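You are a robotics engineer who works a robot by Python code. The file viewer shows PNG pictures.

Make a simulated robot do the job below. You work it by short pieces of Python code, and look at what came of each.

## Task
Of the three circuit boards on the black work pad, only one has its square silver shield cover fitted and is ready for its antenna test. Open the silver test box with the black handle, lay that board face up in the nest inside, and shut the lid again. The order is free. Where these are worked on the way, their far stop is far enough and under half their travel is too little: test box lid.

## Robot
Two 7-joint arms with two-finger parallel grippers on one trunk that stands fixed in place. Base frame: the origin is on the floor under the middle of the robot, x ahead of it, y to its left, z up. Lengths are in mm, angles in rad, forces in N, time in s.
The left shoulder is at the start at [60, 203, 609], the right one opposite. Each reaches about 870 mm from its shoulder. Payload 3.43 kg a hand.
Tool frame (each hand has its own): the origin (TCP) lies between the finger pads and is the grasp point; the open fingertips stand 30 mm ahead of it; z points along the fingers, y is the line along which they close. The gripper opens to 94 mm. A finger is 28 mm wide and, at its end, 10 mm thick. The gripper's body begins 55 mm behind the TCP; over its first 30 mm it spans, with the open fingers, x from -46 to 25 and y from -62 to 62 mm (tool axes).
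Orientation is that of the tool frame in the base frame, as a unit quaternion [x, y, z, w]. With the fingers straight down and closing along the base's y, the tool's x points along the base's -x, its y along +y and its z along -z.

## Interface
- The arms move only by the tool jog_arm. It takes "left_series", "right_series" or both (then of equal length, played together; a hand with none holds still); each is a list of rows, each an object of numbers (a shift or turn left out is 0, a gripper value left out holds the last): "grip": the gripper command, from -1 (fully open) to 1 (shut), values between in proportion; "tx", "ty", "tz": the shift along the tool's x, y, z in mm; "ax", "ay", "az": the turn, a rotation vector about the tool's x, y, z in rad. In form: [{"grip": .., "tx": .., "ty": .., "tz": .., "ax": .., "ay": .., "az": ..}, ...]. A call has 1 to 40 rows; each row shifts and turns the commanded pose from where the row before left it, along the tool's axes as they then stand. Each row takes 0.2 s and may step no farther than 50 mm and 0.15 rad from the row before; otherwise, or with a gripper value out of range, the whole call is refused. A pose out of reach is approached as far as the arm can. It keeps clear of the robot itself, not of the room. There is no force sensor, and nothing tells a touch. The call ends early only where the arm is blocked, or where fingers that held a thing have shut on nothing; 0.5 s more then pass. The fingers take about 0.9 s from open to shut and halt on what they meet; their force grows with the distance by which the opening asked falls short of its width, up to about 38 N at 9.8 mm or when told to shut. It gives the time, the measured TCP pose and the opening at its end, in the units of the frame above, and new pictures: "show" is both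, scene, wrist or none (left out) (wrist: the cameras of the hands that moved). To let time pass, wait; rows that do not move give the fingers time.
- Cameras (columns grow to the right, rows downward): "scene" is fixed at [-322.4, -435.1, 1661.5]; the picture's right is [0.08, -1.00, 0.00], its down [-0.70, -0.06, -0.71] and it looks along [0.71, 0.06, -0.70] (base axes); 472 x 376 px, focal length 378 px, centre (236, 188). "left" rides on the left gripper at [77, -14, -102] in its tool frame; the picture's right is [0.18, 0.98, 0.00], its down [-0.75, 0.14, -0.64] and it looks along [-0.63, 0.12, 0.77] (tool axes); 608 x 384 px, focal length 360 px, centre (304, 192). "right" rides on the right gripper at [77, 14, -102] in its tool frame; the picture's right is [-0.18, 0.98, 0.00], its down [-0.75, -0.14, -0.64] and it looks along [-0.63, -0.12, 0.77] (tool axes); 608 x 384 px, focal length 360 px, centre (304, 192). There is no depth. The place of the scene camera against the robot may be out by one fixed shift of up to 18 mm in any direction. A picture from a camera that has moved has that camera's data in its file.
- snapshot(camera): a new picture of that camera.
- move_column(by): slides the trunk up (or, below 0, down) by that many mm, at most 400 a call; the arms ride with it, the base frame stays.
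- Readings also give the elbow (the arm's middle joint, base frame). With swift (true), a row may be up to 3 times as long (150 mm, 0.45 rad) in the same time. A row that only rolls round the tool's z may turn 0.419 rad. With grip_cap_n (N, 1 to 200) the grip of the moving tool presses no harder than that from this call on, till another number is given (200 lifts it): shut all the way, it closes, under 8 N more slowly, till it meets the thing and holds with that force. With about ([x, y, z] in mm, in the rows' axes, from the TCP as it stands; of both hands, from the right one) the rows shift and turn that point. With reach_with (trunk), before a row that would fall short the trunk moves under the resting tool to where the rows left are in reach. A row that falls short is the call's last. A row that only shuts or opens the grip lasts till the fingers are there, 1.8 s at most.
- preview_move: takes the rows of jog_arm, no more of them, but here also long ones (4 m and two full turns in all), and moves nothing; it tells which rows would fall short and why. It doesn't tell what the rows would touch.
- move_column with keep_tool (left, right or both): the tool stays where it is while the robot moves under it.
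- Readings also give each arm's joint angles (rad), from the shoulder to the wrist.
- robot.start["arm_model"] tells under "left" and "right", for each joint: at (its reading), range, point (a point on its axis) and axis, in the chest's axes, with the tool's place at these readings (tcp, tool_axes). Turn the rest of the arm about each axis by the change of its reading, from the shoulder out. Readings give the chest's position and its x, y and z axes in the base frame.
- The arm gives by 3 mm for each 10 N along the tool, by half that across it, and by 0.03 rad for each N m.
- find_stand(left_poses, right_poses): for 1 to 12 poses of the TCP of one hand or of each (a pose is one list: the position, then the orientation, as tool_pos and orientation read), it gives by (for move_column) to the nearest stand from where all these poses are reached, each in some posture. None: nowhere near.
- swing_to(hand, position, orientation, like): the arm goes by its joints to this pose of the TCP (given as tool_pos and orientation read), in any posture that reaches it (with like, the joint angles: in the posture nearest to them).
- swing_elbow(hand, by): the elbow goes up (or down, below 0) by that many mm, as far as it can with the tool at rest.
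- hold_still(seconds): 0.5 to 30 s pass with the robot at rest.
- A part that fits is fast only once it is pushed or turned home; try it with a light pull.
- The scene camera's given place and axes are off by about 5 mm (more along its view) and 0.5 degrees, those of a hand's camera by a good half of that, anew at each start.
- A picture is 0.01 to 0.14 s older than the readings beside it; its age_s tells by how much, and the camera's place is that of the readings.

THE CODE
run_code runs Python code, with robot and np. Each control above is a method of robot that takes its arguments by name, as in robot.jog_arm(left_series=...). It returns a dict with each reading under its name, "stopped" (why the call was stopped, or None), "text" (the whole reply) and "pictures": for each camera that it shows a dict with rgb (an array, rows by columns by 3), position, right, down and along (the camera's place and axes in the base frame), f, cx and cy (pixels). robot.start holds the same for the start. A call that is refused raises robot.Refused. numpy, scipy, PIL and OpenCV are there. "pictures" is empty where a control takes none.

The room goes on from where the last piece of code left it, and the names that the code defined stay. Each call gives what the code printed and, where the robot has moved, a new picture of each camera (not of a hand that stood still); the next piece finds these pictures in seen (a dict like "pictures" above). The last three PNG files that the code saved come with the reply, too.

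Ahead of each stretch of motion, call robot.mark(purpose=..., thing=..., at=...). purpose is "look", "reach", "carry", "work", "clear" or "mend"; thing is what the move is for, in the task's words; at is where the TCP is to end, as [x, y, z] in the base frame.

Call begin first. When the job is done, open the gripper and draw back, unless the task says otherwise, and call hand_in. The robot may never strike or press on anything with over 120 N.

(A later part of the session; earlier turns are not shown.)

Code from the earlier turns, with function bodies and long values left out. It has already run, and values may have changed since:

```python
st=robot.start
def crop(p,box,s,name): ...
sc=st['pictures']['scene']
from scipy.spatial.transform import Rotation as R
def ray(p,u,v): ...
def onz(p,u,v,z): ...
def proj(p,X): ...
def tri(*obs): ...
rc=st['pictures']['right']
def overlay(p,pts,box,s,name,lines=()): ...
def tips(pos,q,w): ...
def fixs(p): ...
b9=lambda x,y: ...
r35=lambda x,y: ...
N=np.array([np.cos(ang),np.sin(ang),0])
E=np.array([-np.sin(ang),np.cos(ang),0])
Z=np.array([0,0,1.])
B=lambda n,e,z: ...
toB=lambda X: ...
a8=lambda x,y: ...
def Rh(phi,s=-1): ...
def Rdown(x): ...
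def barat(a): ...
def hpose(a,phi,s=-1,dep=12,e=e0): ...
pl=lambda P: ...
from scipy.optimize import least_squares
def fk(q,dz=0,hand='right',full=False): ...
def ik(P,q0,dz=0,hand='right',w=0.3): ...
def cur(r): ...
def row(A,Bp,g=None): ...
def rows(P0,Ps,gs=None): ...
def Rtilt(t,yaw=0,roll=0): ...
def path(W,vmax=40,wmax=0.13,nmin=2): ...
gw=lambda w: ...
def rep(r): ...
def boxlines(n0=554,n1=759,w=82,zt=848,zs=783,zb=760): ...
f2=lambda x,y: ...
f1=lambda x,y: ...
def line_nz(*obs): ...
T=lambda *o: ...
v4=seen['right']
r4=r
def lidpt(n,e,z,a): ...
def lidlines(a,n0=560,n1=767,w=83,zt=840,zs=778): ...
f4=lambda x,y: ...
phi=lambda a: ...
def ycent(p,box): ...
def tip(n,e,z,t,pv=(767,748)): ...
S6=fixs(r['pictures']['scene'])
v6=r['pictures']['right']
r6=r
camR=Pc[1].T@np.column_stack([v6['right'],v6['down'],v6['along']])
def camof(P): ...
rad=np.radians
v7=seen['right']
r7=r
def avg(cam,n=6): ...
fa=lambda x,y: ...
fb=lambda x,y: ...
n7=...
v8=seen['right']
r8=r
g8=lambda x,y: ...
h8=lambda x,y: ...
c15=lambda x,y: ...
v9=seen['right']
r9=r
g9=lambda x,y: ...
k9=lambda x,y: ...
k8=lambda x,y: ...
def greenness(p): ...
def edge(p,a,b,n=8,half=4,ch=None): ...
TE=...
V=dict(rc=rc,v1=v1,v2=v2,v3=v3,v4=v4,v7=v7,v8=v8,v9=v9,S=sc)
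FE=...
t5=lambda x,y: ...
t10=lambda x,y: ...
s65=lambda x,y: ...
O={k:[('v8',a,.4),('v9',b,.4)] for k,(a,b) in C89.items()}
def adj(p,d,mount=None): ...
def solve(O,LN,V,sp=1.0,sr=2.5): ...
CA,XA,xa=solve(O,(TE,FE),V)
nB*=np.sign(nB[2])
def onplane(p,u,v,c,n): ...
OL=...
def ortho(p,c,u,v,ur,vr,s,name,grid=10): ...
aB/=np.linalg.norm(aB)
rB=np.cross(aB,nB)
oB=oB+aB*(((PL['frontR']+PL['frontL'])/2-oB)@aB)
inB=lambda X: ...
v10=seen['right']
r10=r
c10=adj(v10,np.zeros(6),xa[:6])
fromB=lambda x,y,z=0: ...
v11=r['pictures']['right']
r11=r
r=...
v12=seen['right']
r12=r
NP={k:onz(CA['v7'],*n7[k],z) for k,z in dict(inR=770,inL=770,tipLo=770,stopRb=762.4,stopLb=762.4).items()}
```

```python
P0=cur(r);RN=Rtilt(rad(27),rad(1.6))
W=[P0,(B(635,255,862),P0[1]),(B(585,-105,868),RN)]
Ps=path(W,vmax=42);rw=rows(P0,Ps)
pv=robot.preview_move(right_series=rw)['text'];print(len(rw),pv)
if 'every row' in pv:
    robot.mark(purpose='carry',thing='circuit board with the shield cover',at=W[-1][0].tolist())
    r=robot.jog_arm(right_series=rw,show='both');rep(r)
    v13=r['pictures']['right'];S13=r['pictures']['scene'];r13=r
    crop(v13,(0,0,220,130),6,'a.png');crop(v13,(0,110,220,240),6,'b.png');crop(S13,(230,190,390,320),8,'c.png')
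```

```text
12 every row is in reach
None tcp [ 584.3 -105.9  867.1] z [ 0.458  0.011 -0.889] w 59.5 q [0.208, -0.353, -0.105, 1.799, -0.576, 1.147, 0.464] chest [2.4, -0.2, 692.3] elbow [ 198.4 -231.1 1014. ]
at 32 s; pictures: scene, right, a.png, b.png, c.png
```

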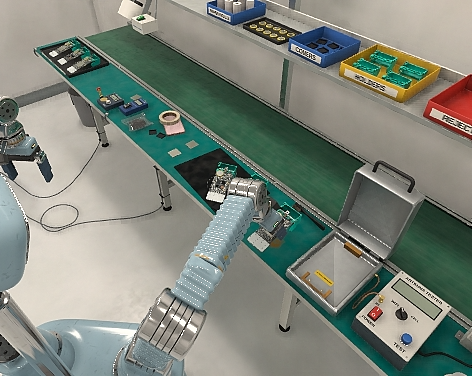

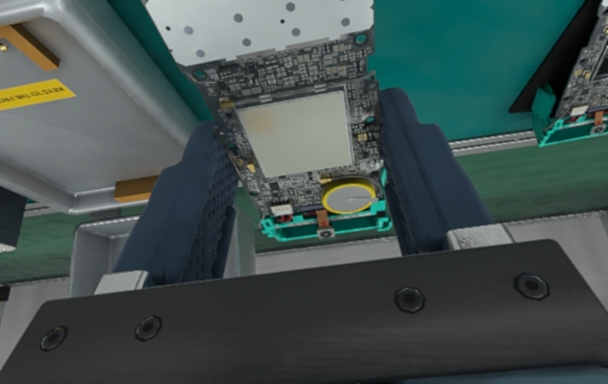

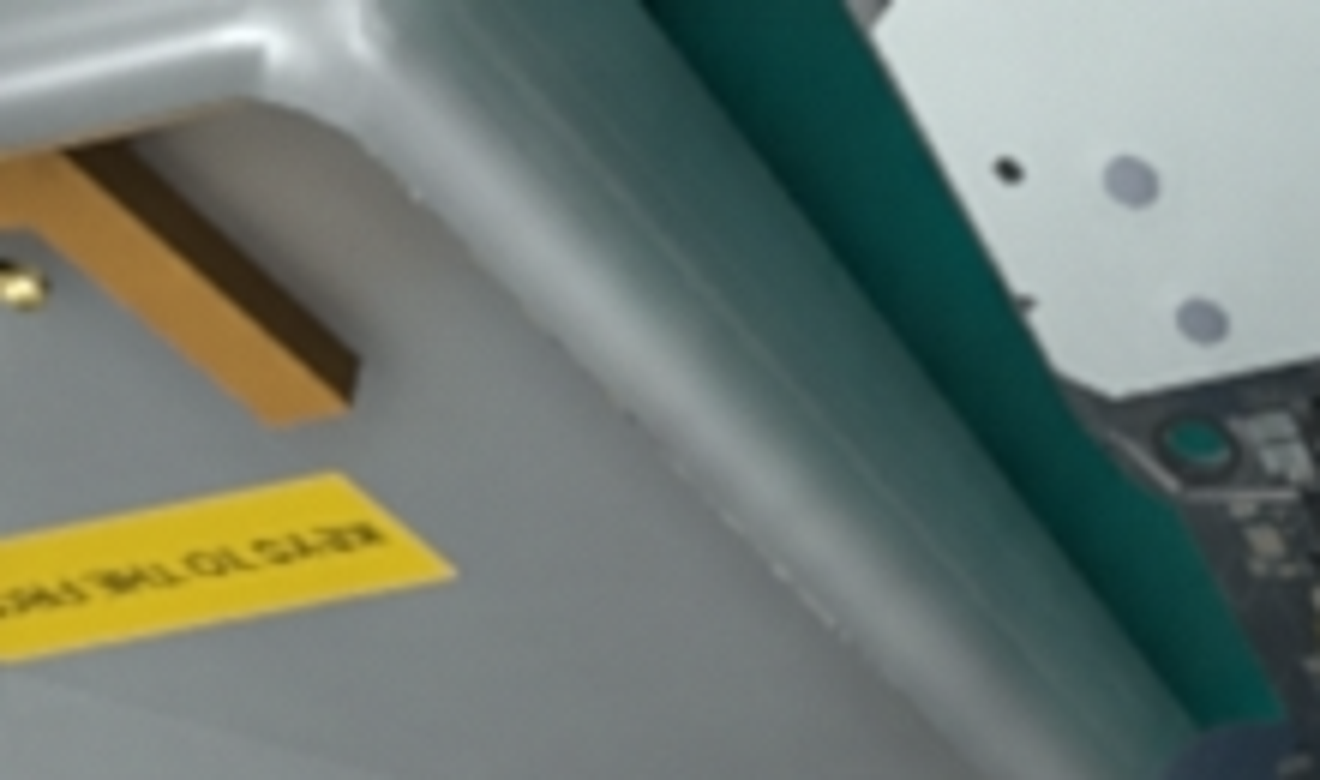

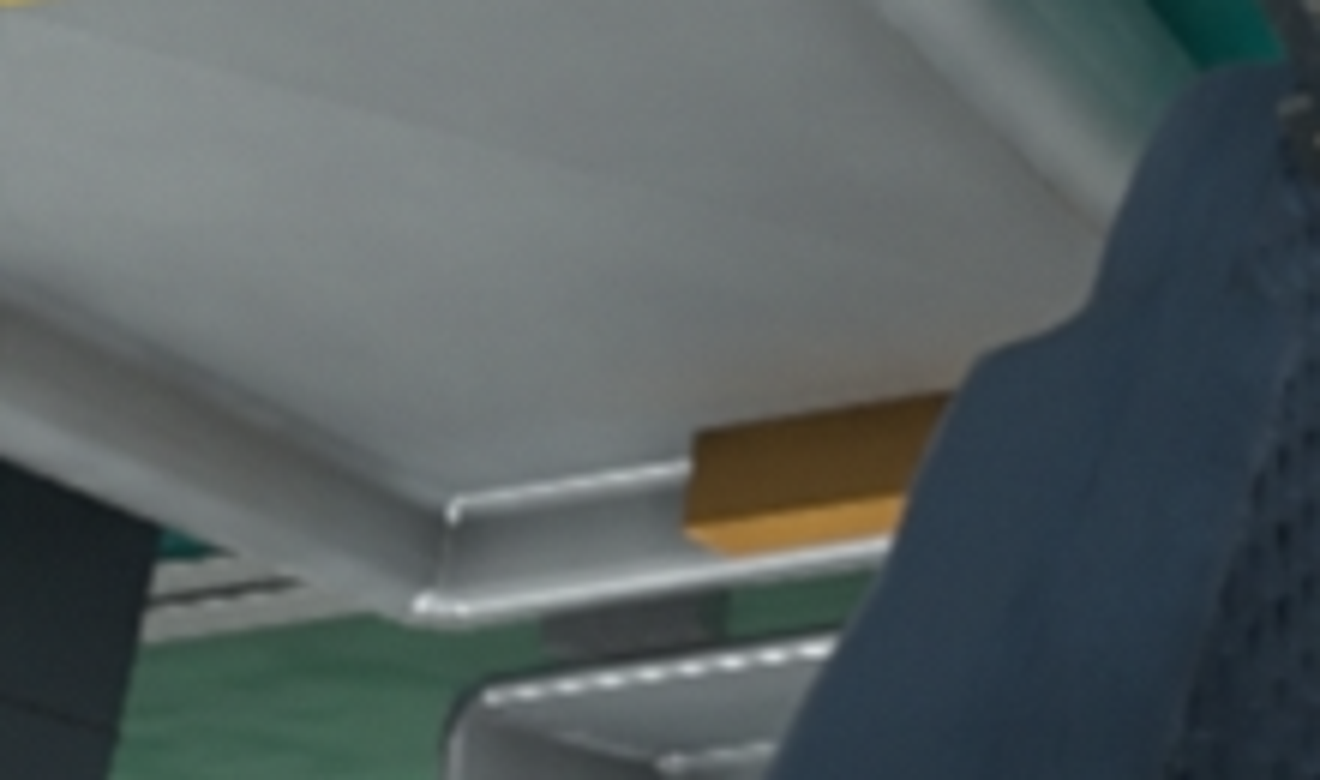

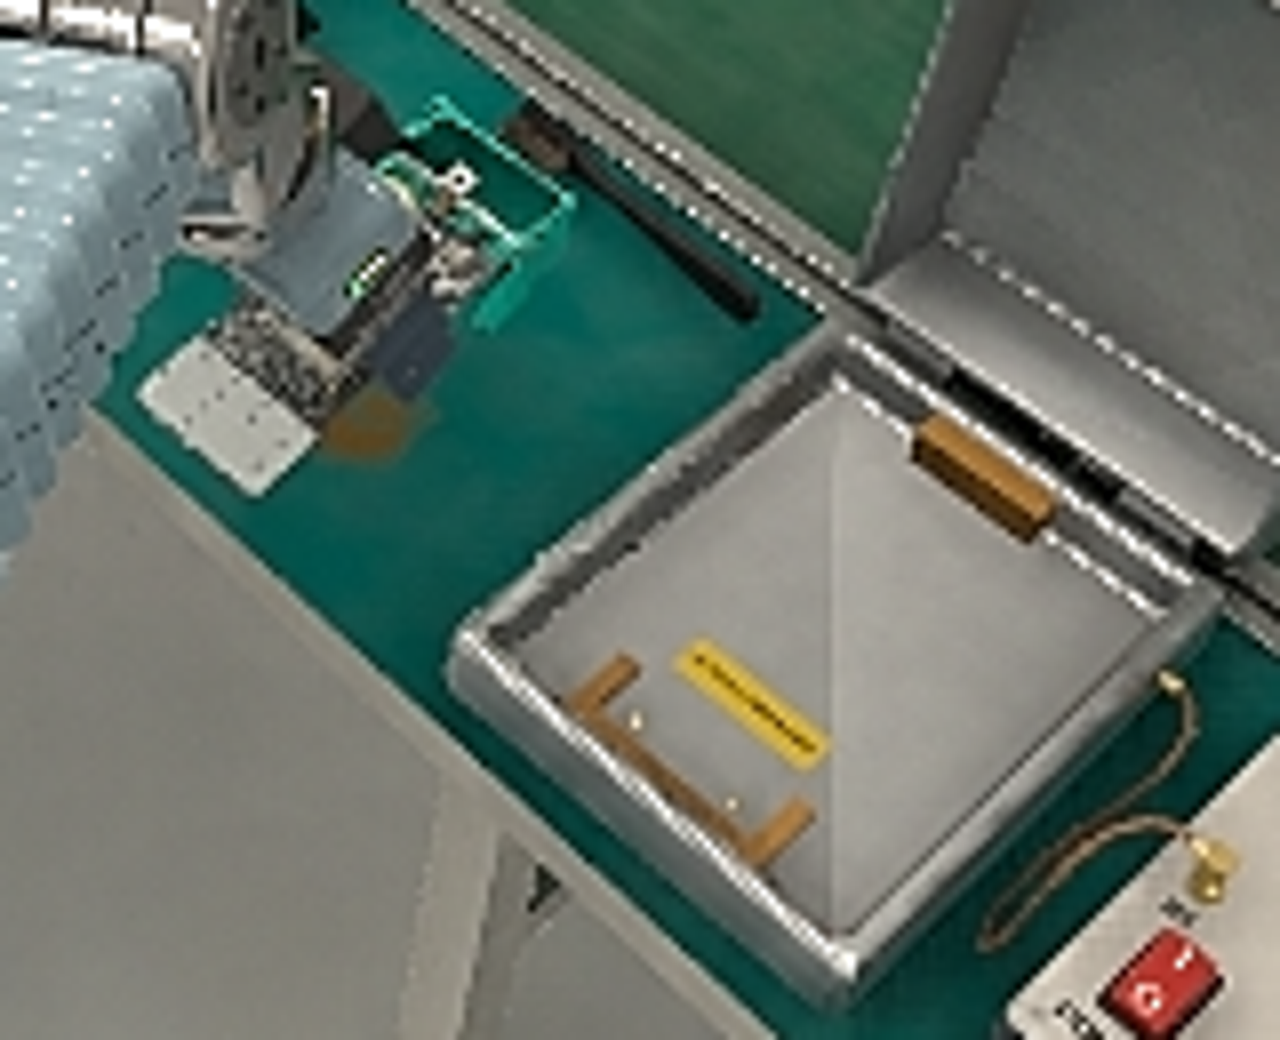

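```python
p13=lambda x,y:(x/6,y/6);q13=lambda x,y:(x/6,110+y/6);w44=lambda x,y:(150+x/4.4,y/4.4);s8=lambda x,y:(230+x/8,190+y/8)
V['v13']=v13;V['v10']=v10
for k,q in dict(inL=p13(38,230),tipLi=p13(273,430),tipLo=p13(352,408),pinL=p13(24,288),labLn=p13(337,470),labLf=p13(460,574),stopRb=q13(694,432),stopRt=q13(683,530)).items():
    O.setdefault(k,[('v7',n7[k],.4)]).append(('v13',q,.4))
for k,q in dict(d2=(220,105),d3=(268,210),d6=(442,52),d7=(476,162),h1=(259,301),h2=(384,625),h3=(479,836),gold=(415,696),notch=(308,549),sNR=(419,468),sFR=(540,768),sFL=(915,706),cam=(792,1020),hR=(588,1055)).items():O[k].append(('v10',w44(*q),.5))
for k,(a,b) in dict(d8=((532,385),(695,118)),d9=((683,359),(915,76)),h4=((732,408),(981,152)),h5=((772,672),(1003,513)),g2=((744,735),(967,591)),sNL=((677,567),(892,379)),k1=((493,354),(638,69)),k2=((150,367),(129,95))).items():
    O[k]=[('v9',g9(*a),.4),('v10',w44(*b),.4)]
FE['v10']=np.r_[edge(v10,w44(280,909),w44(470,888),3,2.5),edge(v10,w44(1065,812),w44(1145,802),2,2.5)]
FE['v13']=edge(v13,(455,140.5),(528,131),4,2.5)
CA,XA,xa=solve(O,(TE,FE),V)
for k in 'inL tipLi tipLo pinL pinR labLn labLf nlab stopLb stopRb stopRt d1 d4 d9 h1 h3 h4 h5 hR hL cam'.split():print(k,toB(XA[k]))
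```

```text
cost 110 dof 223
mount [ 0.3 -1.2  4.3  0.7 -1.1  4.3] [0.5 0.6 1.1 2.2 2.1 1.7] scene [ 2.2 -6.3 -6.5 -0.2  0.7 -3.7] [  4.6  -8.2 -10.2]
bench [  5.3 548.2 791.  750.5  48.4] [2.  1.  1.5 1.1 0.6]
rc [-0.2 -0.3  0.1 -0.4 -0.7 -1. ]
v1 [ 0.1 -0.8  0.6 -0.3 -0.7 -2. ]
v2 [ 0.6  0.1  0.8 -0.3 -1.1  1.2]
v3 [ 1.1  0.9  0.5 -0.6 -0.5  2.6]
v4 [-0.2  0.2 -0.2  0.2  0.9  0.7]
v7 [-0.2 -0.  -0.3  0.6  0.2 -1.9]
v8 [-0.1 -0.5 -0.6  0.4  1.1 -1. ]
v9 [-0.1  1.4 -1.1  0.6 -0.6  0.1]
v13 [-0.1  0.4  0.3 -0.7  0.6  0.3]
v10 [ 0.5 -0.8 -0.   2.4  2.1  0.3]
inL [ 583.8 -243.5  766.9]
tipLi [ 607.3 -243.   767.4]
tipLo [ 607.  -234.9  767. ]
pinL [ 592.4 -254.6  762.2]
pinR [ 592.7 -296.6  763.1]
labLn [ 619.1 -247.8  761.1]
labLf [ 635.3 -247.4  761.2]
nlab [ 627.8 -275.5  761.2]
stopLb [ 751.3 -246.7  761.2]
stopRb [ 752.5 -299.   761.2]
stopRt [ 751.8 -298.6  777.7]
d1 [638.5 300.  754.5]
d4 [634.2 314.5 753.7]
d9 [655.5 343.5 758.3]
h1 [663.6 297.6 759.5]
h3 [727.4 296.8 772.8]
h4 [660.7 347.5 760.1]
h5 [695.5 350.2 764.7]
hR [786.7 296.4 779.6]
hL [783.9 361.5 782.2]
cam [758.  325.5 787.2]
at 32 s; pictures: none, as the robot has not moved
```

```python
pts=np.array([XA[k] for k in 'd1 d2 d3 d4 d5 d6 d7 d8 d9 h1 h2 h3 h4 notch k1 k2'.split()]);cB=pts.mean(0);nB=np.linalg.svd(pts-cB)[2][2];nB*=np.sign(nB[2]);print(toB(nB*1000),((pts-cB)@nB).round(1))
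PL={k:onplane(CA['v9'],*g9(*q),cB,nB) for k,q in OL.items()}
aB=PL['R5']-PL['R1'];aB/=np.linalg.norm(aB);a2=PL['L4']-PL['L1'];aB+=a2/np.linalg.norm(a2);aB/=np.linalg.norm(aB);rB=np.cross(aB,nB)
oB=np.mean([PL[k] for k in('R1','R2','L1','L2')],0);oB=oB+aB*(((PL['frontR']+PL['frontL'])/2-oB)@aB)
yawB=np.arctan2(aB@E,aB@N);print('origin',toB(oB),'yaw',np.degrees(yawB),{k:inB(PL[k]).tolist() for k in PL})
H11=dict(d2=(170,132),d3=(222,235),d6=(388,78),d7=(425,186),d8=(642,141),d9=(860,96),h1=(216,325),h4=(928,172),h2=(349,642),h3=(455,849),k1=(583,93),k2=(80,124),g2=(934,603),sNR=(381,487),sNL=(851,396),sFR=(511,783),sFL=(885,718),cam=(772,1029),hR=(573,1066))
def fp(d):
    c=adj(CA['v10'],d);return np.concatenate([proj(c,XA[k])-w44(*q) for k,q in H11.items()])
s_=least_squares(fp,np.zeros(6));print('pnp',s_.x.round(1),np.abs(s_.fun).max().round(2));cH=adj(CA['v10'],s_.x)
def H(p):
    T_=np.eye(4)
    if isinstance(p,dict):T_[:3,:3]=R.from_matrix(np.column_stack([p['right'],p['down'],p['along']])).as_matrix();T_[:3,3]=p['position']
    else:T_[:3,:3]=p[1];T_[:3,3]=p[0]
    return T_
inv=np.linalg.inv
for v,rr in((v7,r7),(v8,r8),(v9,r9),(v10,r10),(v11,r11),(v12,r12),(v13,r13)):
    M=inv(H(cur(rr)))@H(v);print(M[:3,3].round(1),(R.from_matrix(camR.T@M[:3,:3]).as_rotvec()*1e3).round(1))
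TC=inv(H(cur(r13)))@H(adj(v13,np.zeros(6),xa[:6]))
inR=onz(CA['v7'],*n7['inR'],XA['inL'][2]);uF=(inR+XA['inL'])/2;uS=(XA['stopLb']+XA['stopRb'])/2
aN=uS-uF;aN[2]=0;Ln=np.linalg.norm(aN);aN/=Ln;yawN=np.arctan2(aN@E,aN@N);print('nest',toB(uF),toB(uS),Ln,np.degrees(yawN))
oN=uF+3.8*aN;oN[2]=uS[2]+1.4
D=np.eye(4);D[:3,:3]=R.from_rotvec(Z*(yawN-yawB)).as_matrix();D[:3,3]=oN-D[:3,:3]@oB
CT=D@H(cH);TT=CT@inv(TC);PN=(TT[:3,3],TT[:3,:3]);print('target',toB(PN[0]),toB(PN[1][:,2]*1000),toB(PN[1][:,1]*1000))
print('grasp was',toB((H(cH)@inv(TC))[:3,3]))
```

```text
[-179.2    7.5  983.8] [-0.9 -0.3 -0.  -0.8 -0.3 -0.1  0.2 -9.4  0.1 -0.5  0.5  1.2  1.1 -0.3
  9.   0.5]
origin [627.3 321.2 753.2] yaw 1.9998270627984056 {'frontR': [24.0, -0.2, -0.0], 'frontL': [-24.8, 0.2, -0.0], 'R1': [29.0, 4.0, -0.0], 'R2': [29.6, 30.8, -0.0], 'R3': [30.2, 59.1, -0.0], 'R4': [30.1, 88.8, -0.0], 'R5': [30.3, 121.8, -0.0], 'L1': [-29.5, 5.8, -0.0], 'L2': [-29.2, 41.4, -0.0], 'L3': [-30.3, 53.2, -0.0], 'L4': [-30.5, 101.4, -0.0]}
pnp [ 2.   2.7 -0.3  6.8 -4.5 -6.9] 1.27
[  77.3   14.  -101. ] [-1.5  0.   2.6]
[  76.9   14.6 -102.4] [ 0.5 -1.7  0.7]
[  76.1   11.7 -100.4] [-0.3 -1.2  0.5]
[  78.7   13.4 -100.9] [1.1 2.1 1.7]
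[  76.8   14.5 -100.5] [-1.2 -0.8  1.8]
[  77.6   13.7 -102.3] [-0.9  1.  -0.5]
[ 78.1  15.2 -99.4] [-2.7 -0.1  2.3]
nest [ 584.2 -276.5  766.9] [ 751.9 -272.9  761.2] 167.70256210149086 1.2519367465864883
target [ 653.1 -275.8  798.9] [ 445.2   17.  -895.3] [-16.6 999.8  10.7]
grasp was [692.3 322.7 789.4]
at 32 s; pictures: none, as the robot has not moved
```

```python
for k in('d8','k1'):O.pop(k);H11.pop(k)
Ms=[inv(H(cur(rr)))@H(v) for v,rr in((rc,st),(v6,r6),(v7,r7),(v8,r8),(v9,r9),(v10,r10),(v11,r11),(v12,r12),(v13,r13))]
camR=R.from_matrix([M[:3,:3] for M in Ms]).mean().as_matrix();camT=camT0=np.array([77.2,14.0,-101.6])
def fuse(v,rr):
    a,b=H(v),H(camof(cur(rr)));M=R.from_matrix([a[:3,:3],b[:3,:3]]).mean().as_matrix();q=dict(v);q.update(position=(a[:3,3]+b[:3,3])/2,right=M[:,0],down=M[:,1],along=M[:,2]);return q
for k,v,rr in(('rc',rc,st),('v4',v4,r4),('v7',v7,r7),('v8',v8,r8),('v9',v9,r9),('v10',v10,r10),('v13',v13,r13)):V[k]=fuse(v,rr)
CA,XA,xa=solve(O,(TE,FE),V,sp=.7,sr=1.6)
pts=np.array([XA[k] for k in 'd1 d2 d3 d4 d5 d6 d7 d9 h1 h2 h3 h4 notch k2'.split()]);cB=pts.mean(0);nB=np.linalg.svd(pts-cB)[2][2];nB*=np.sign(nB[2]);print(toB(nB*1000),((pts-cB)@nB).round(1))
PL={k:onplane(CA['v9'],*g9(*q),cB,nB) for k,q in OL.items()}
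aB=PL['R5']-PL['R1'];aB/=np.linalg.norm(aB);a2=PL['L4']-PL['L1'];aB+=a2/np.linalg.norm(a2);aB/=np.linalg.norm(aB);rB=np.cross(aB,nB)
oB=np.mean([PL[k] for k in('R1','R2','L1','L2')],0);oB=oB+aB*(((PL['frontR']+PL['frontL'])/2-oB)@aB);yawB=np.arctan2(aB@E,aB@N)
print('origin',toB(oB),np.degrees(yawB),'hR',toB(XA['hR']),toB(XA['hL']))
s_=least_squares(fp,np.zeros(6));print('pnp',s_.x.round(1),np.abs(s_.fun).max().round(2));cH=adj(CA['v10'],s_.x)
TC=H(adj(camof((np.zeros(3),np.eye(3))),np.zeros(6),xa[:6]))
inR=onz(CA['v7'],*n7['inR'],XA['inL'][2]);uF=(inR+XA['inL'])/2;uS=(XA['stopLb']+XA['stopRb'])/2
aN=uS-uF;aN[2]=0;Ln=np.linalg.norm(aN);aN/=Ln;yawN=np.arctan2(aN@E,aN@N);print('nest',toB(uF),toB(uS),Ln,np.degrees(yawN))
oN=uF+3.8*aN;oN[2]=uS[2]+1.4
D=np.eye(4);D[:3,:3]=R.from_rotvec(Z*(yawN-yawB)).as_matrix();D[:3,3]=oN-D[:3,:3]@oB
CT=D@H(cH);TT=CT@inv(TC);PN=(TT[:3,3],TT[:3,:3]);print('target',toB(PN[0]),toB(PN[1][:,2]*1000),toB(PN[1][:,1]*1000))
P0=cur(r);W=[P0,(PN[0]+B(-8,22,54),PN[1]),(PN[0]+B(0,0,26),PN[1])]
Ps=path(W,vmax=32);rw=rows(P0,Ps)
pv=robot.preview_move(right_series=rw)['text'];print(len(rw),pv,[toB(P[0]).tolist() for P in Ps])
if 'every row' in pv and np.linalg.norm(toB(PN[0])-[653,-276,799])<4:
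    robot.mark(purpose='carry',thing='circuit board with the shield cover',at=PN[0].tolist())
    r=robot.jog_arm(right_series=rw);rep(r)
```

```text
cost 109 dof 221
mount [ 0.3 -1.6  4.7 -0.2 -1.8  4.8] [0.6 0.5 0.9 2.  1.9 1.5] scene [ 1.6 -5.2 -5.7 -1.   0.5 -4.3] [  4.6  -8.2 -10.2]
bench [  5.9 548.6 791.8 750.4  48.2] [1.7 0.9 1.3 0.9 0.6]
rc [-0.1 -0.2  0.1 -0.2 -0.3 -0.3]
v1 [ 0.1 -0.8  0.6 -0.6 -0.8 -1.3]
v2 [ 0.5  0.   0.8 -0.2 -0.7  0.6]
v3 [ 0.7  0.6  0.4 -0.4 -0.1  1.5]
v4 [-0.1  0.1 -0.1  0.1  0.5  0.4]
v7 [-0.3 -0.   0.   0.3 -0.  -2. ]
v8 [-0.1 -0.3 -0.1 -0.   0.3 -0.4]
v9 [-0.2  0.5 -1.   0.3 -0.2 -0.1]
v13 [-0.   0.3  0.  -0.2  0.4  0.4]
v10 [ 0.4 -0.3 -0.4  2.   1.6  0.4]
[-203.3  -15.1  979. ] [-0.2  0.   0.2 -0.4 -0.1 -0.1  0.1 -0.3 -0.3  0.   0.1  0.4 -0.4  1. ]
origin [628.1 321.5 752.4] 2.0888541244719474 hR [787.2 296.7 779.8] [784.7 362.  782.3]
pnp [ 2.5  3.  -0.4  3.6 -1.5 -9. ] 0.79
nest [ 584.2 -276.7  767.5] [ 751.9 -273.2  761.6] 167.73417174605035 1.2062304166876918
target [ 652.5 -274.8  798.3] [ 448.3   10.4 -893.8] [-10.5 999.9   6.4]
8 every row is in reach [[590.6, -120.8, 867.0], [602.5, -148.8, 866.3], [614.9, -178.3, 864.6], [625.8, -205.1, 861.8], [635.5, -229.3, 857.9], [643.9, -251.2, 852.7], [649.9, -267.6, 836.5], [652.5, -274.8, 824.3]]
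None tcp [ 651.9 -273.6  823.7] z [ 0.451  0.01  -0.893] w 59.5 q [0.211, -0.206, -0.665, 1.569, -0.274, 0.997, -0.148] chest [2.3, -0.4, 692.3] elbow [ 244.1 -226.3 1009.3]
at 35 s; pictures: scene, right
```

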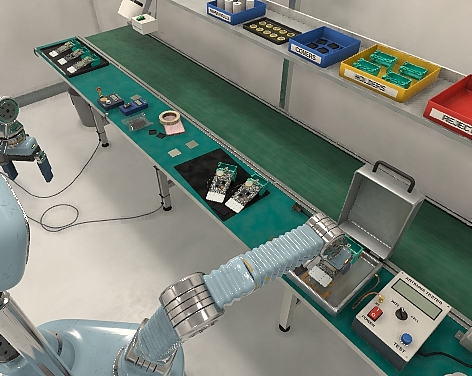

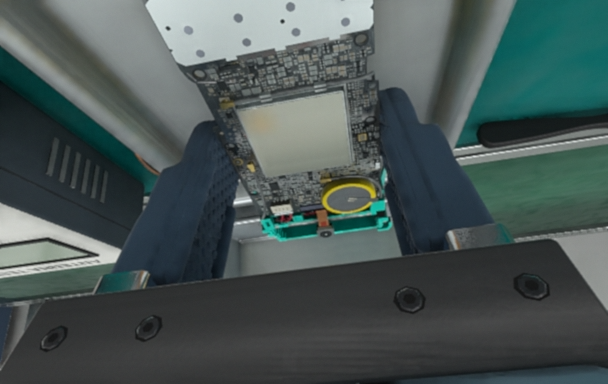

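```python
v14=seen['right'];r14=r;S14=adj(seen['scene'],xa[6:12])
c14=adj(fuse(v14,r14),np.zeros(6),xa[:6]);Dn=H(c14)@inv(H(cH))
ap=lambda M,X:M[:3,:3]@X+M[:3,3]
outl=[fromB(29.5,0),fromB(29.5,33),fromB(-29.5,33),fromB(-29.5,0),fromB(29.5,0)]
print('now',toB(ap(Dn,oB)),toB(ap(Dn,XA['hR'])),toB(ap(Dn,XA['hL'])),'target',toB(oN),toB(ap(D,XA['hR'])),toB(ap(D,XA['hL'])))
overlay(S14,[XA['inL'],inR,XA['stopRb']],(285,225,385,315),12,'a.png',[[ap(Dn,X) for X in outl],[ap(Dn,XA['hR']),ap(Dn,XA['hL'])],[ap(D,X) for X in outl]])
overlay(c14,[XA['td1'],XA['td2'],XA['ts2']],(0,0,608,384),2.2,'b.png',[[B(xa[14]+xa[12]*e/1e3,e,xa[15]) for e in(-180,0)]])
```

```text
now [ 587.8 -274.6  788.5] [ 746.5 -301.9  816.4] [ 744.9 -236.6  818.9] target [ 588.  -276.7  763. ] [ 746.7 -303.9  790.4] [ 745.1 -238.6  792.9]
at 35 s; pictures: a.png, b.png
```

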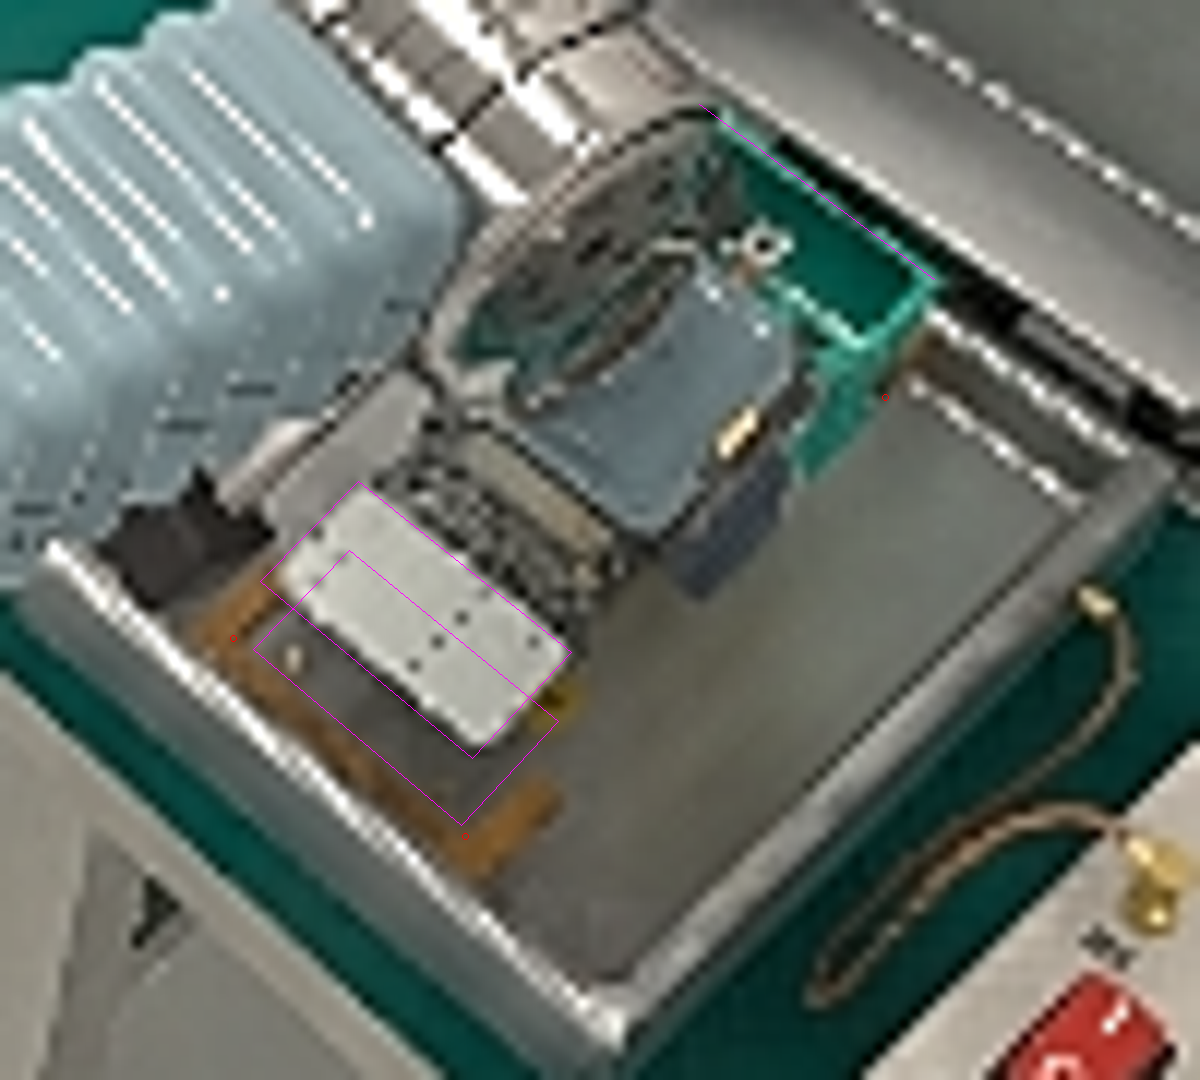

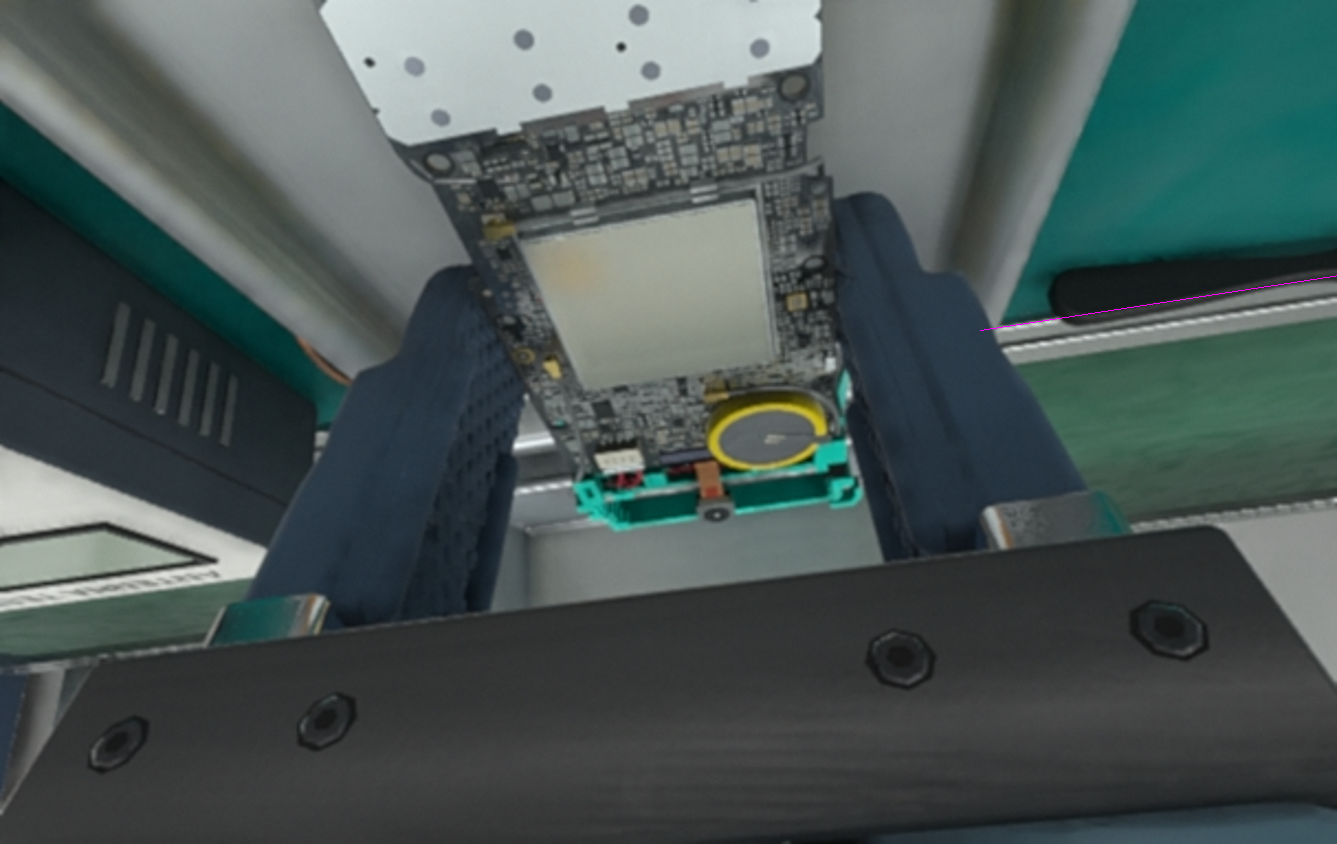

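```python
P0=cur(r);Ps=[(P0[0]+B(*d),P0[1]) for d in((-.2,-.7,-4),(-.3,-1.3,-10),(-.3,-1.3,-16),(-.3,-1.3,-20.5),(-.3,-1.3,-23.5),(-.3,-1.3,-25.3))]
robot.mark(purpose='carry',thing='circuit board with the shield cover',at=Ps[-1][0].tolist())
r=robot.jog_arm(right_series=rows(P0,Ps),show='both');rep(r)
v15=r['pictures']['right'];r15=r;S15=adj(r['pictures']['scene'],xa[6:12])
overlay(S15,[XA['inL'],inR,XA['stopRb']],(285,225,385,315),12,'a.png',[[ap(D,X) for X in outl]])
overlay({**cH,'rgb':v15['rgb']},[XA[k] for k in H11],(130,0,430,250),4.4,'b.png')
```

```text
None tcp [ 651.5 -273.3  800.4] z [ 0.445  0.01  -0.896] w 59.5 q [0.216, -0.199, -0.689, 1.635, -0.265, 0.927, -0.162] chest [2.2, -0.3, 692.4] elbow [ 247.4 -227.2 1009.2]
at 36 s; pictures: scene, right, a.png, b.png
```

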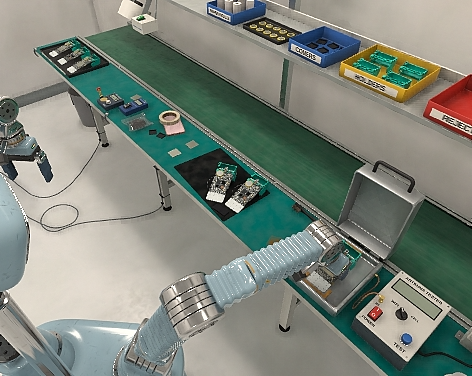

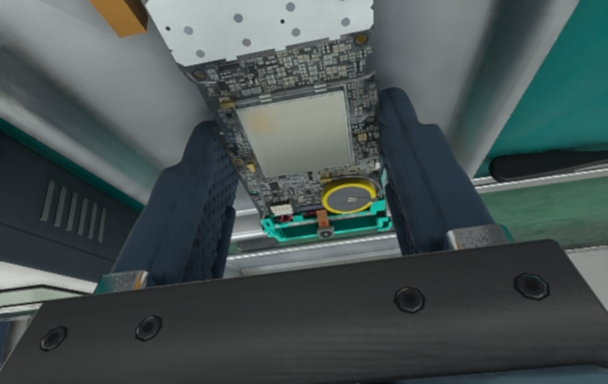

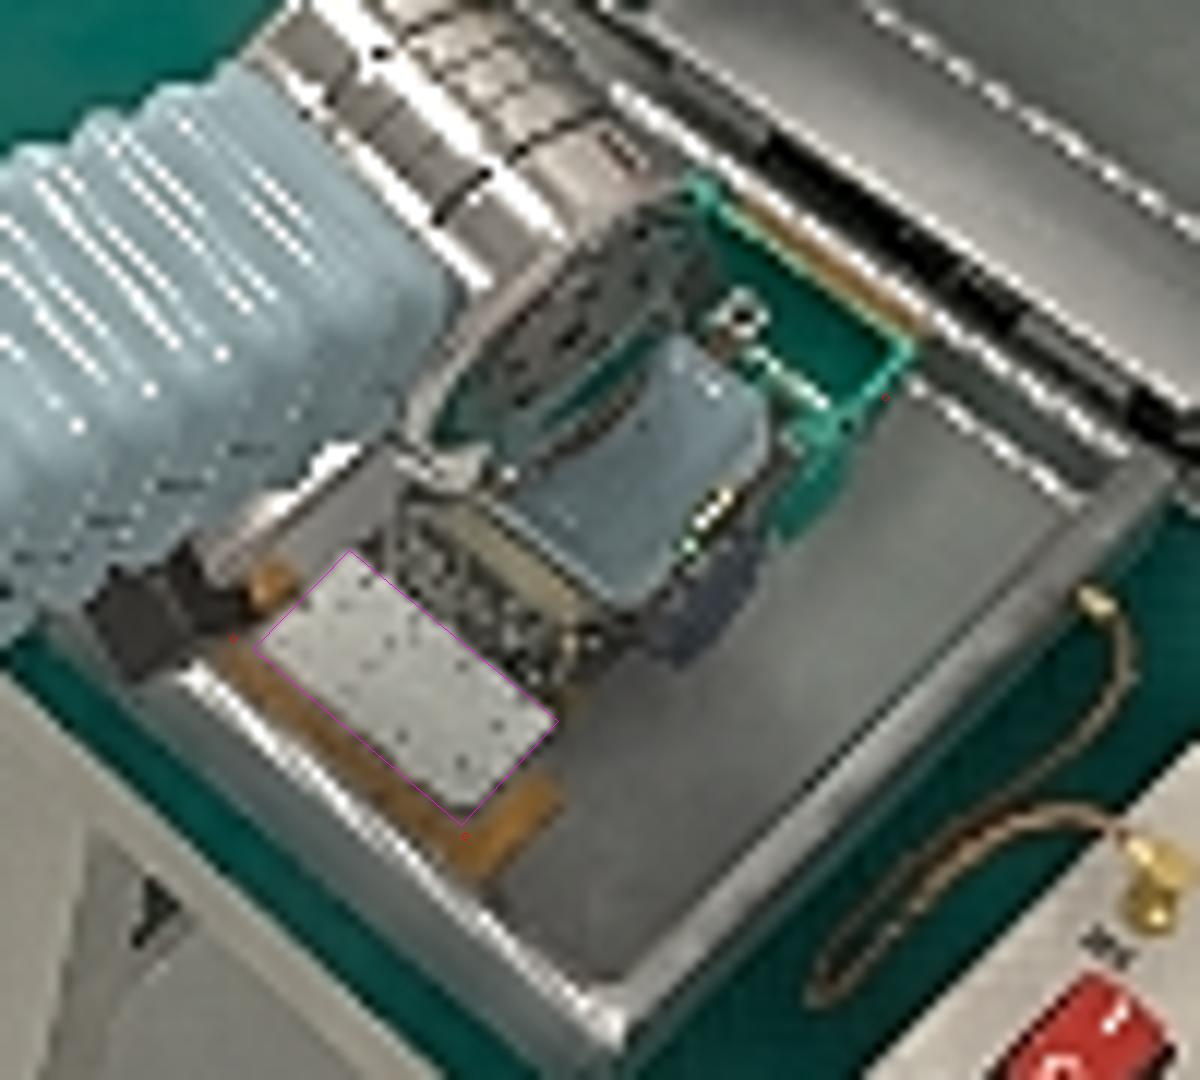

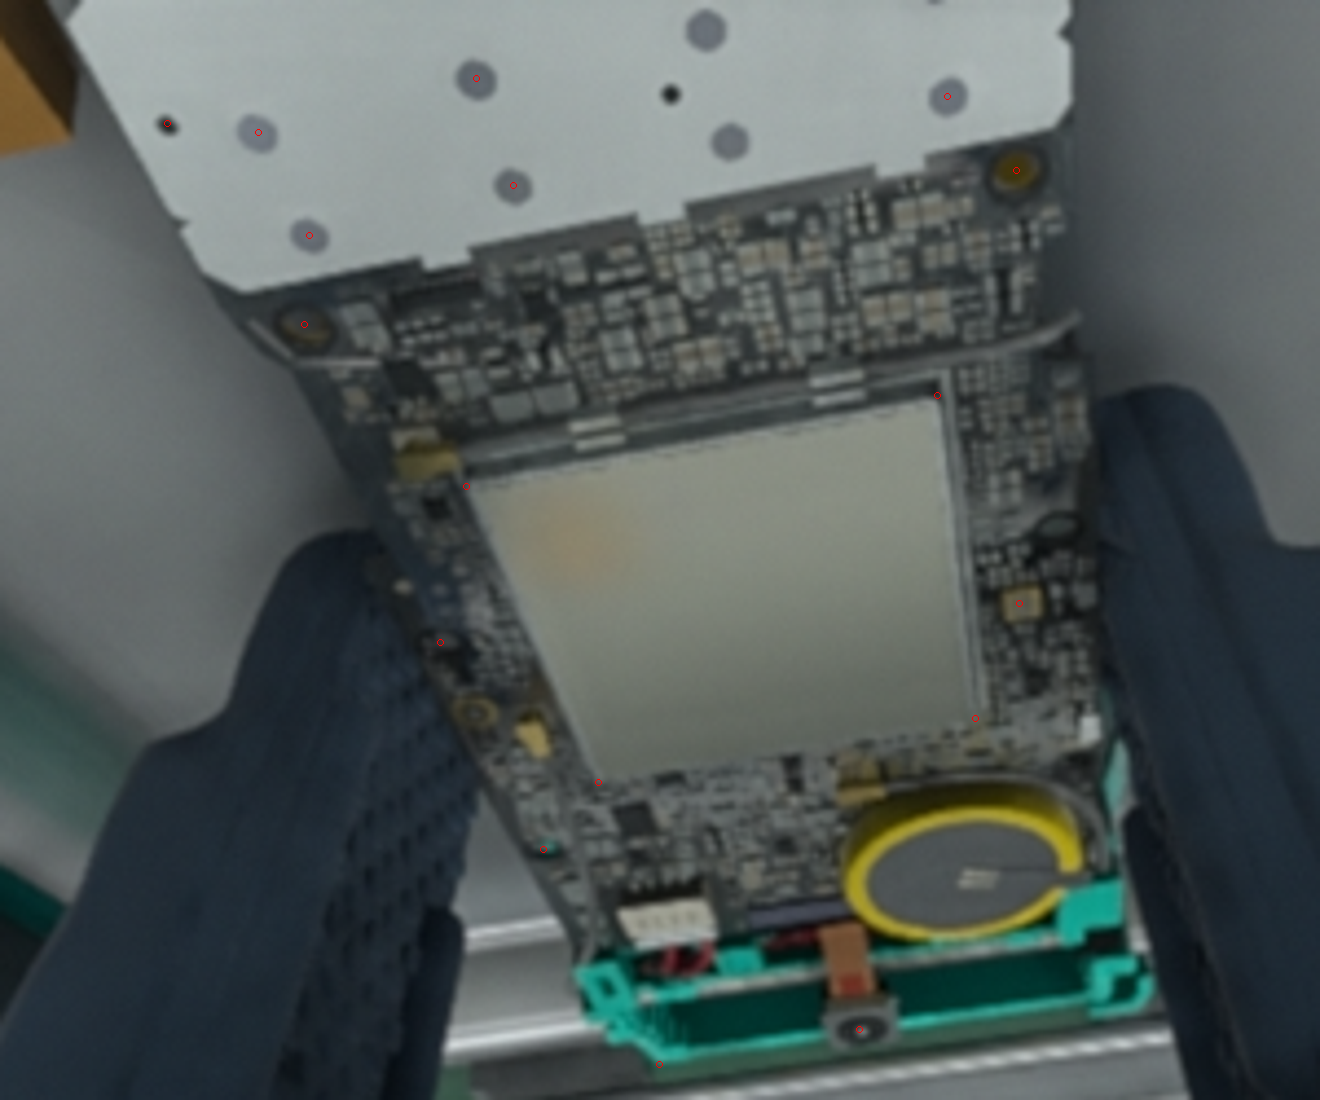

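```python
cT=dict(cH);cT.update(position=CT[:3,3],right=CT[:3,0],down=CT[:3,1],along=CT[:3,2])
U={'tipRi':(onz(CA['v7'],*n7['tipRi'],XA['inL'][2]),(146.4,31.1)),'tipRo':(onz(CA['v7'],*n7['tipRo'],XA['inL'][2]),(120.5,38)),'tipRb':(onz(CA['v7'],*n7['tipRb'],uS[2]),(147.7,16))}
for k,(X,uv) in U.items():print(k,toB(X),uv,proj(cT,X).round(1),'2mm high:',proj(cT,X-2*Z).round(1))
c15_=adj(fuse(v15,r15),np.zeros(6),xa[:6]);Dn=H(c15_)@inv(H(cH));print(toB(ap(Dn,oB)),toB(ap(Dn,XA['hR'])),'target',toB(oN),toB(ap(D,XA['hR'])))
# the open lid's handle, for the next grasp
print(toB(cur(r6)[0]))
P6=cur(r6);bc=P6[0]+4*P6[1][:,2];print(toB(bc))
overlay(S15,[],(345,140,435,230),10,'a.png',[[bc-45*E,bc+45*E]])
overlay(adj({**sc,'rgb':S6['rgb']},xa[6:12]),[],(345,140,435,230),10,'b.png',[[bc-45*E,bc+45*E]])
```

```text
tipRi [ 608.7 -310.6  767.5] (146.4, 31.1) [143.1  36.4] 2mm high: [143.7  31.2]
tipRo [ 608.8 -317.9  767.5] (120.5, 38) [119.1  42. ] 2mm high: [119.9  36.7]
tipRb [ 609.7 -310.3  761.6] (147.7, 16) [147.7  24.1] 2mm high: [148.3  19.1]
[ 587.3 -276.   765.1] [ 746.1 -302.8  792. ] target [ 588.  -276.7  763. ] [ 746.7 -303.9  790.4]
[ 826.6 -275.6 1033.2]
[ 830.4 -275.6 1031.9]
at 36 s; pictures: a.png, b.png
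```

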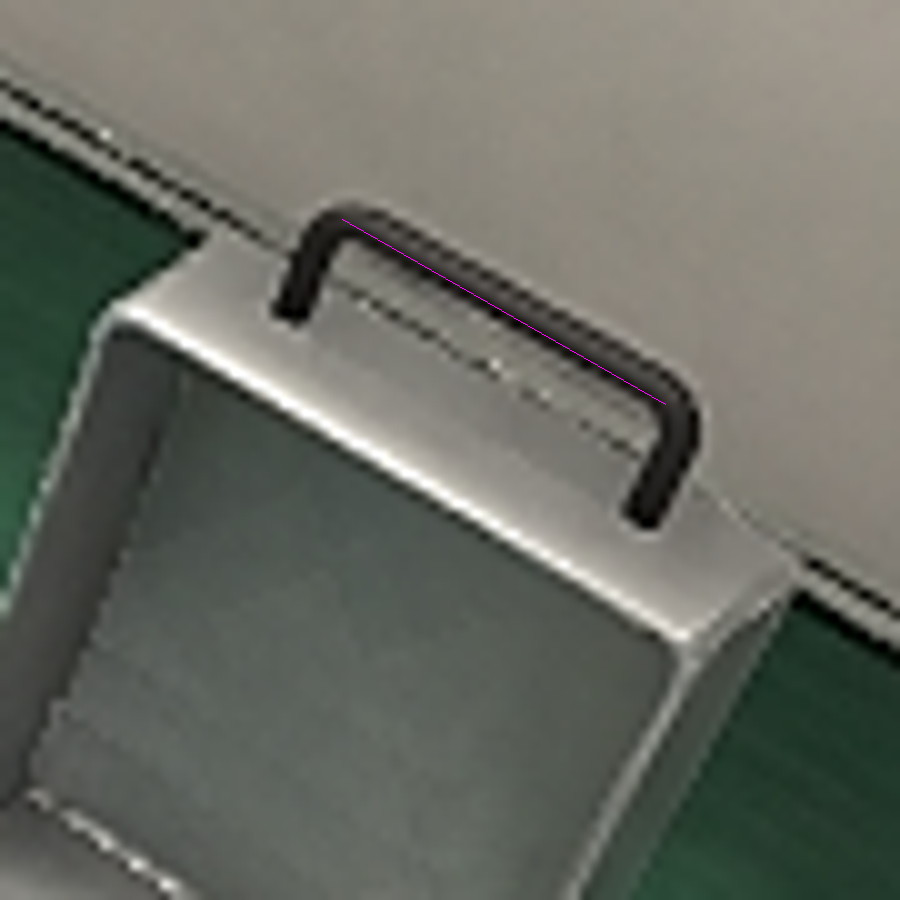

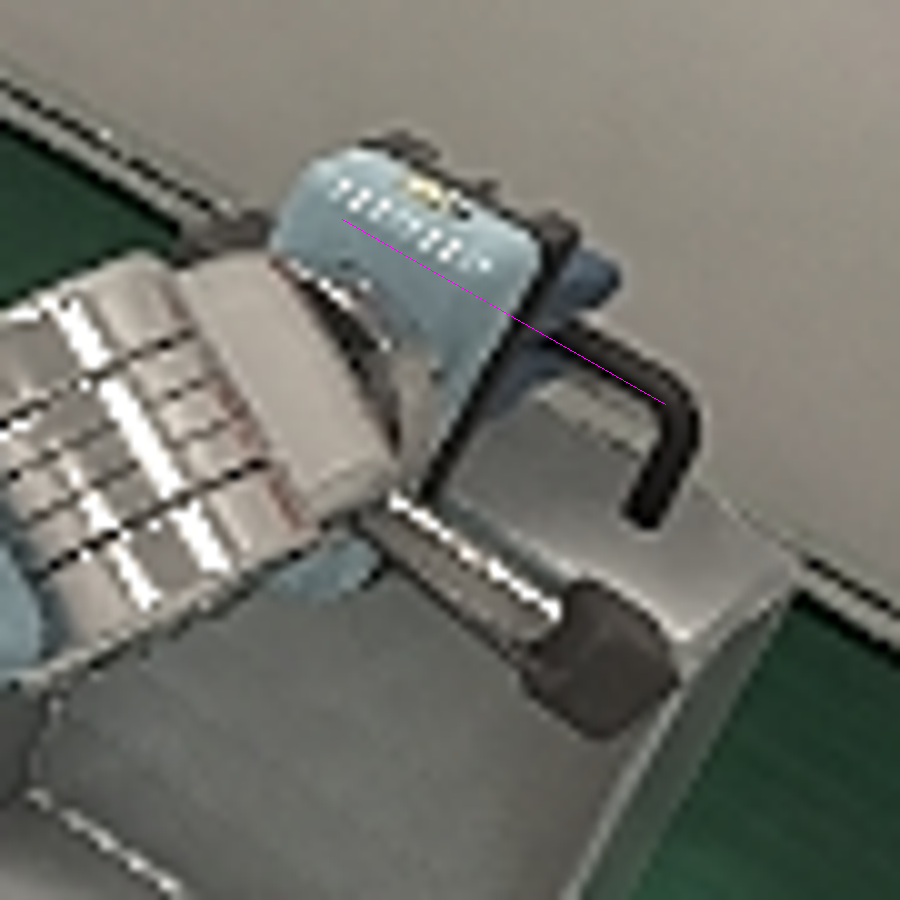

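```python
P0=cur(r);P1=(P0[0]+B(0.3,-0.5,-1.6),P0[1])
robot.mark(purpose='carry',thing='circuit board with the shield cover',at=P1[0].tolist())
r=robot.jog_arm(right_series=[row(P0,P1),dict(tz=0),dict(grip=gw(78))],show='wrist');rep(r);v16=r['pictures']['right']
overlay({**cH,'rgb':v16['rgb']},[XA[k] for k in H11],(100,0,450,250),3.6,'b.png')
P0=cur(r);W=[P0,(P0[0]+B(-9,0,25),P0[1]),(P0[0]+B(-42,0,85),Rtilt(rad(22),yawN))]
Ps=path(W,vmax=25)
robot.mark(purpose='clear',thing='circuit board with the shield cover',at=Ps[-1][0].tolist())
r=robot.jog_arm(right_series=rows(P0,Ps),show='both');rep(r);v17=r['pictures']['right'];r17=r;S17=adj(r['pictures']['scene'],xa[6:12])
c17=adj(fuse(v17,r17),np.zeros(6),xa[:6])
overlay(c17,[ap(D,XA[k]) for k in H11]+[XA['tipLi'],U['tipRi'][0]],(170,0,440,220),4.6,'a.png')
crop(S17,(285,225,385,315),12,'c.png')
```

```text
None tcp [ 653.1 -275.8  797. ] z [ 0.45   0.018 -0.893] w 78.5 q [0.213, -0.195, -0.705, 1.639, -0.246, 0.916, -0.178] chest [2.3, -0.4, 692.3] elbow [ 249.1 -228.4 1009.5]
None tcp [ 611.1 -274.1  882.1] z [ 0.371  0.001 -0.929] w 78.5 q [0.237, -0.271, -0.541, 1.443, -0.351, 1.286, -0.113] chest [2.3, -0.4, 692.3] elbow [ 226.5 -232.3 1013.4]
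at 39 s; pictures: scene, right, b.png, a.png, c.png
```

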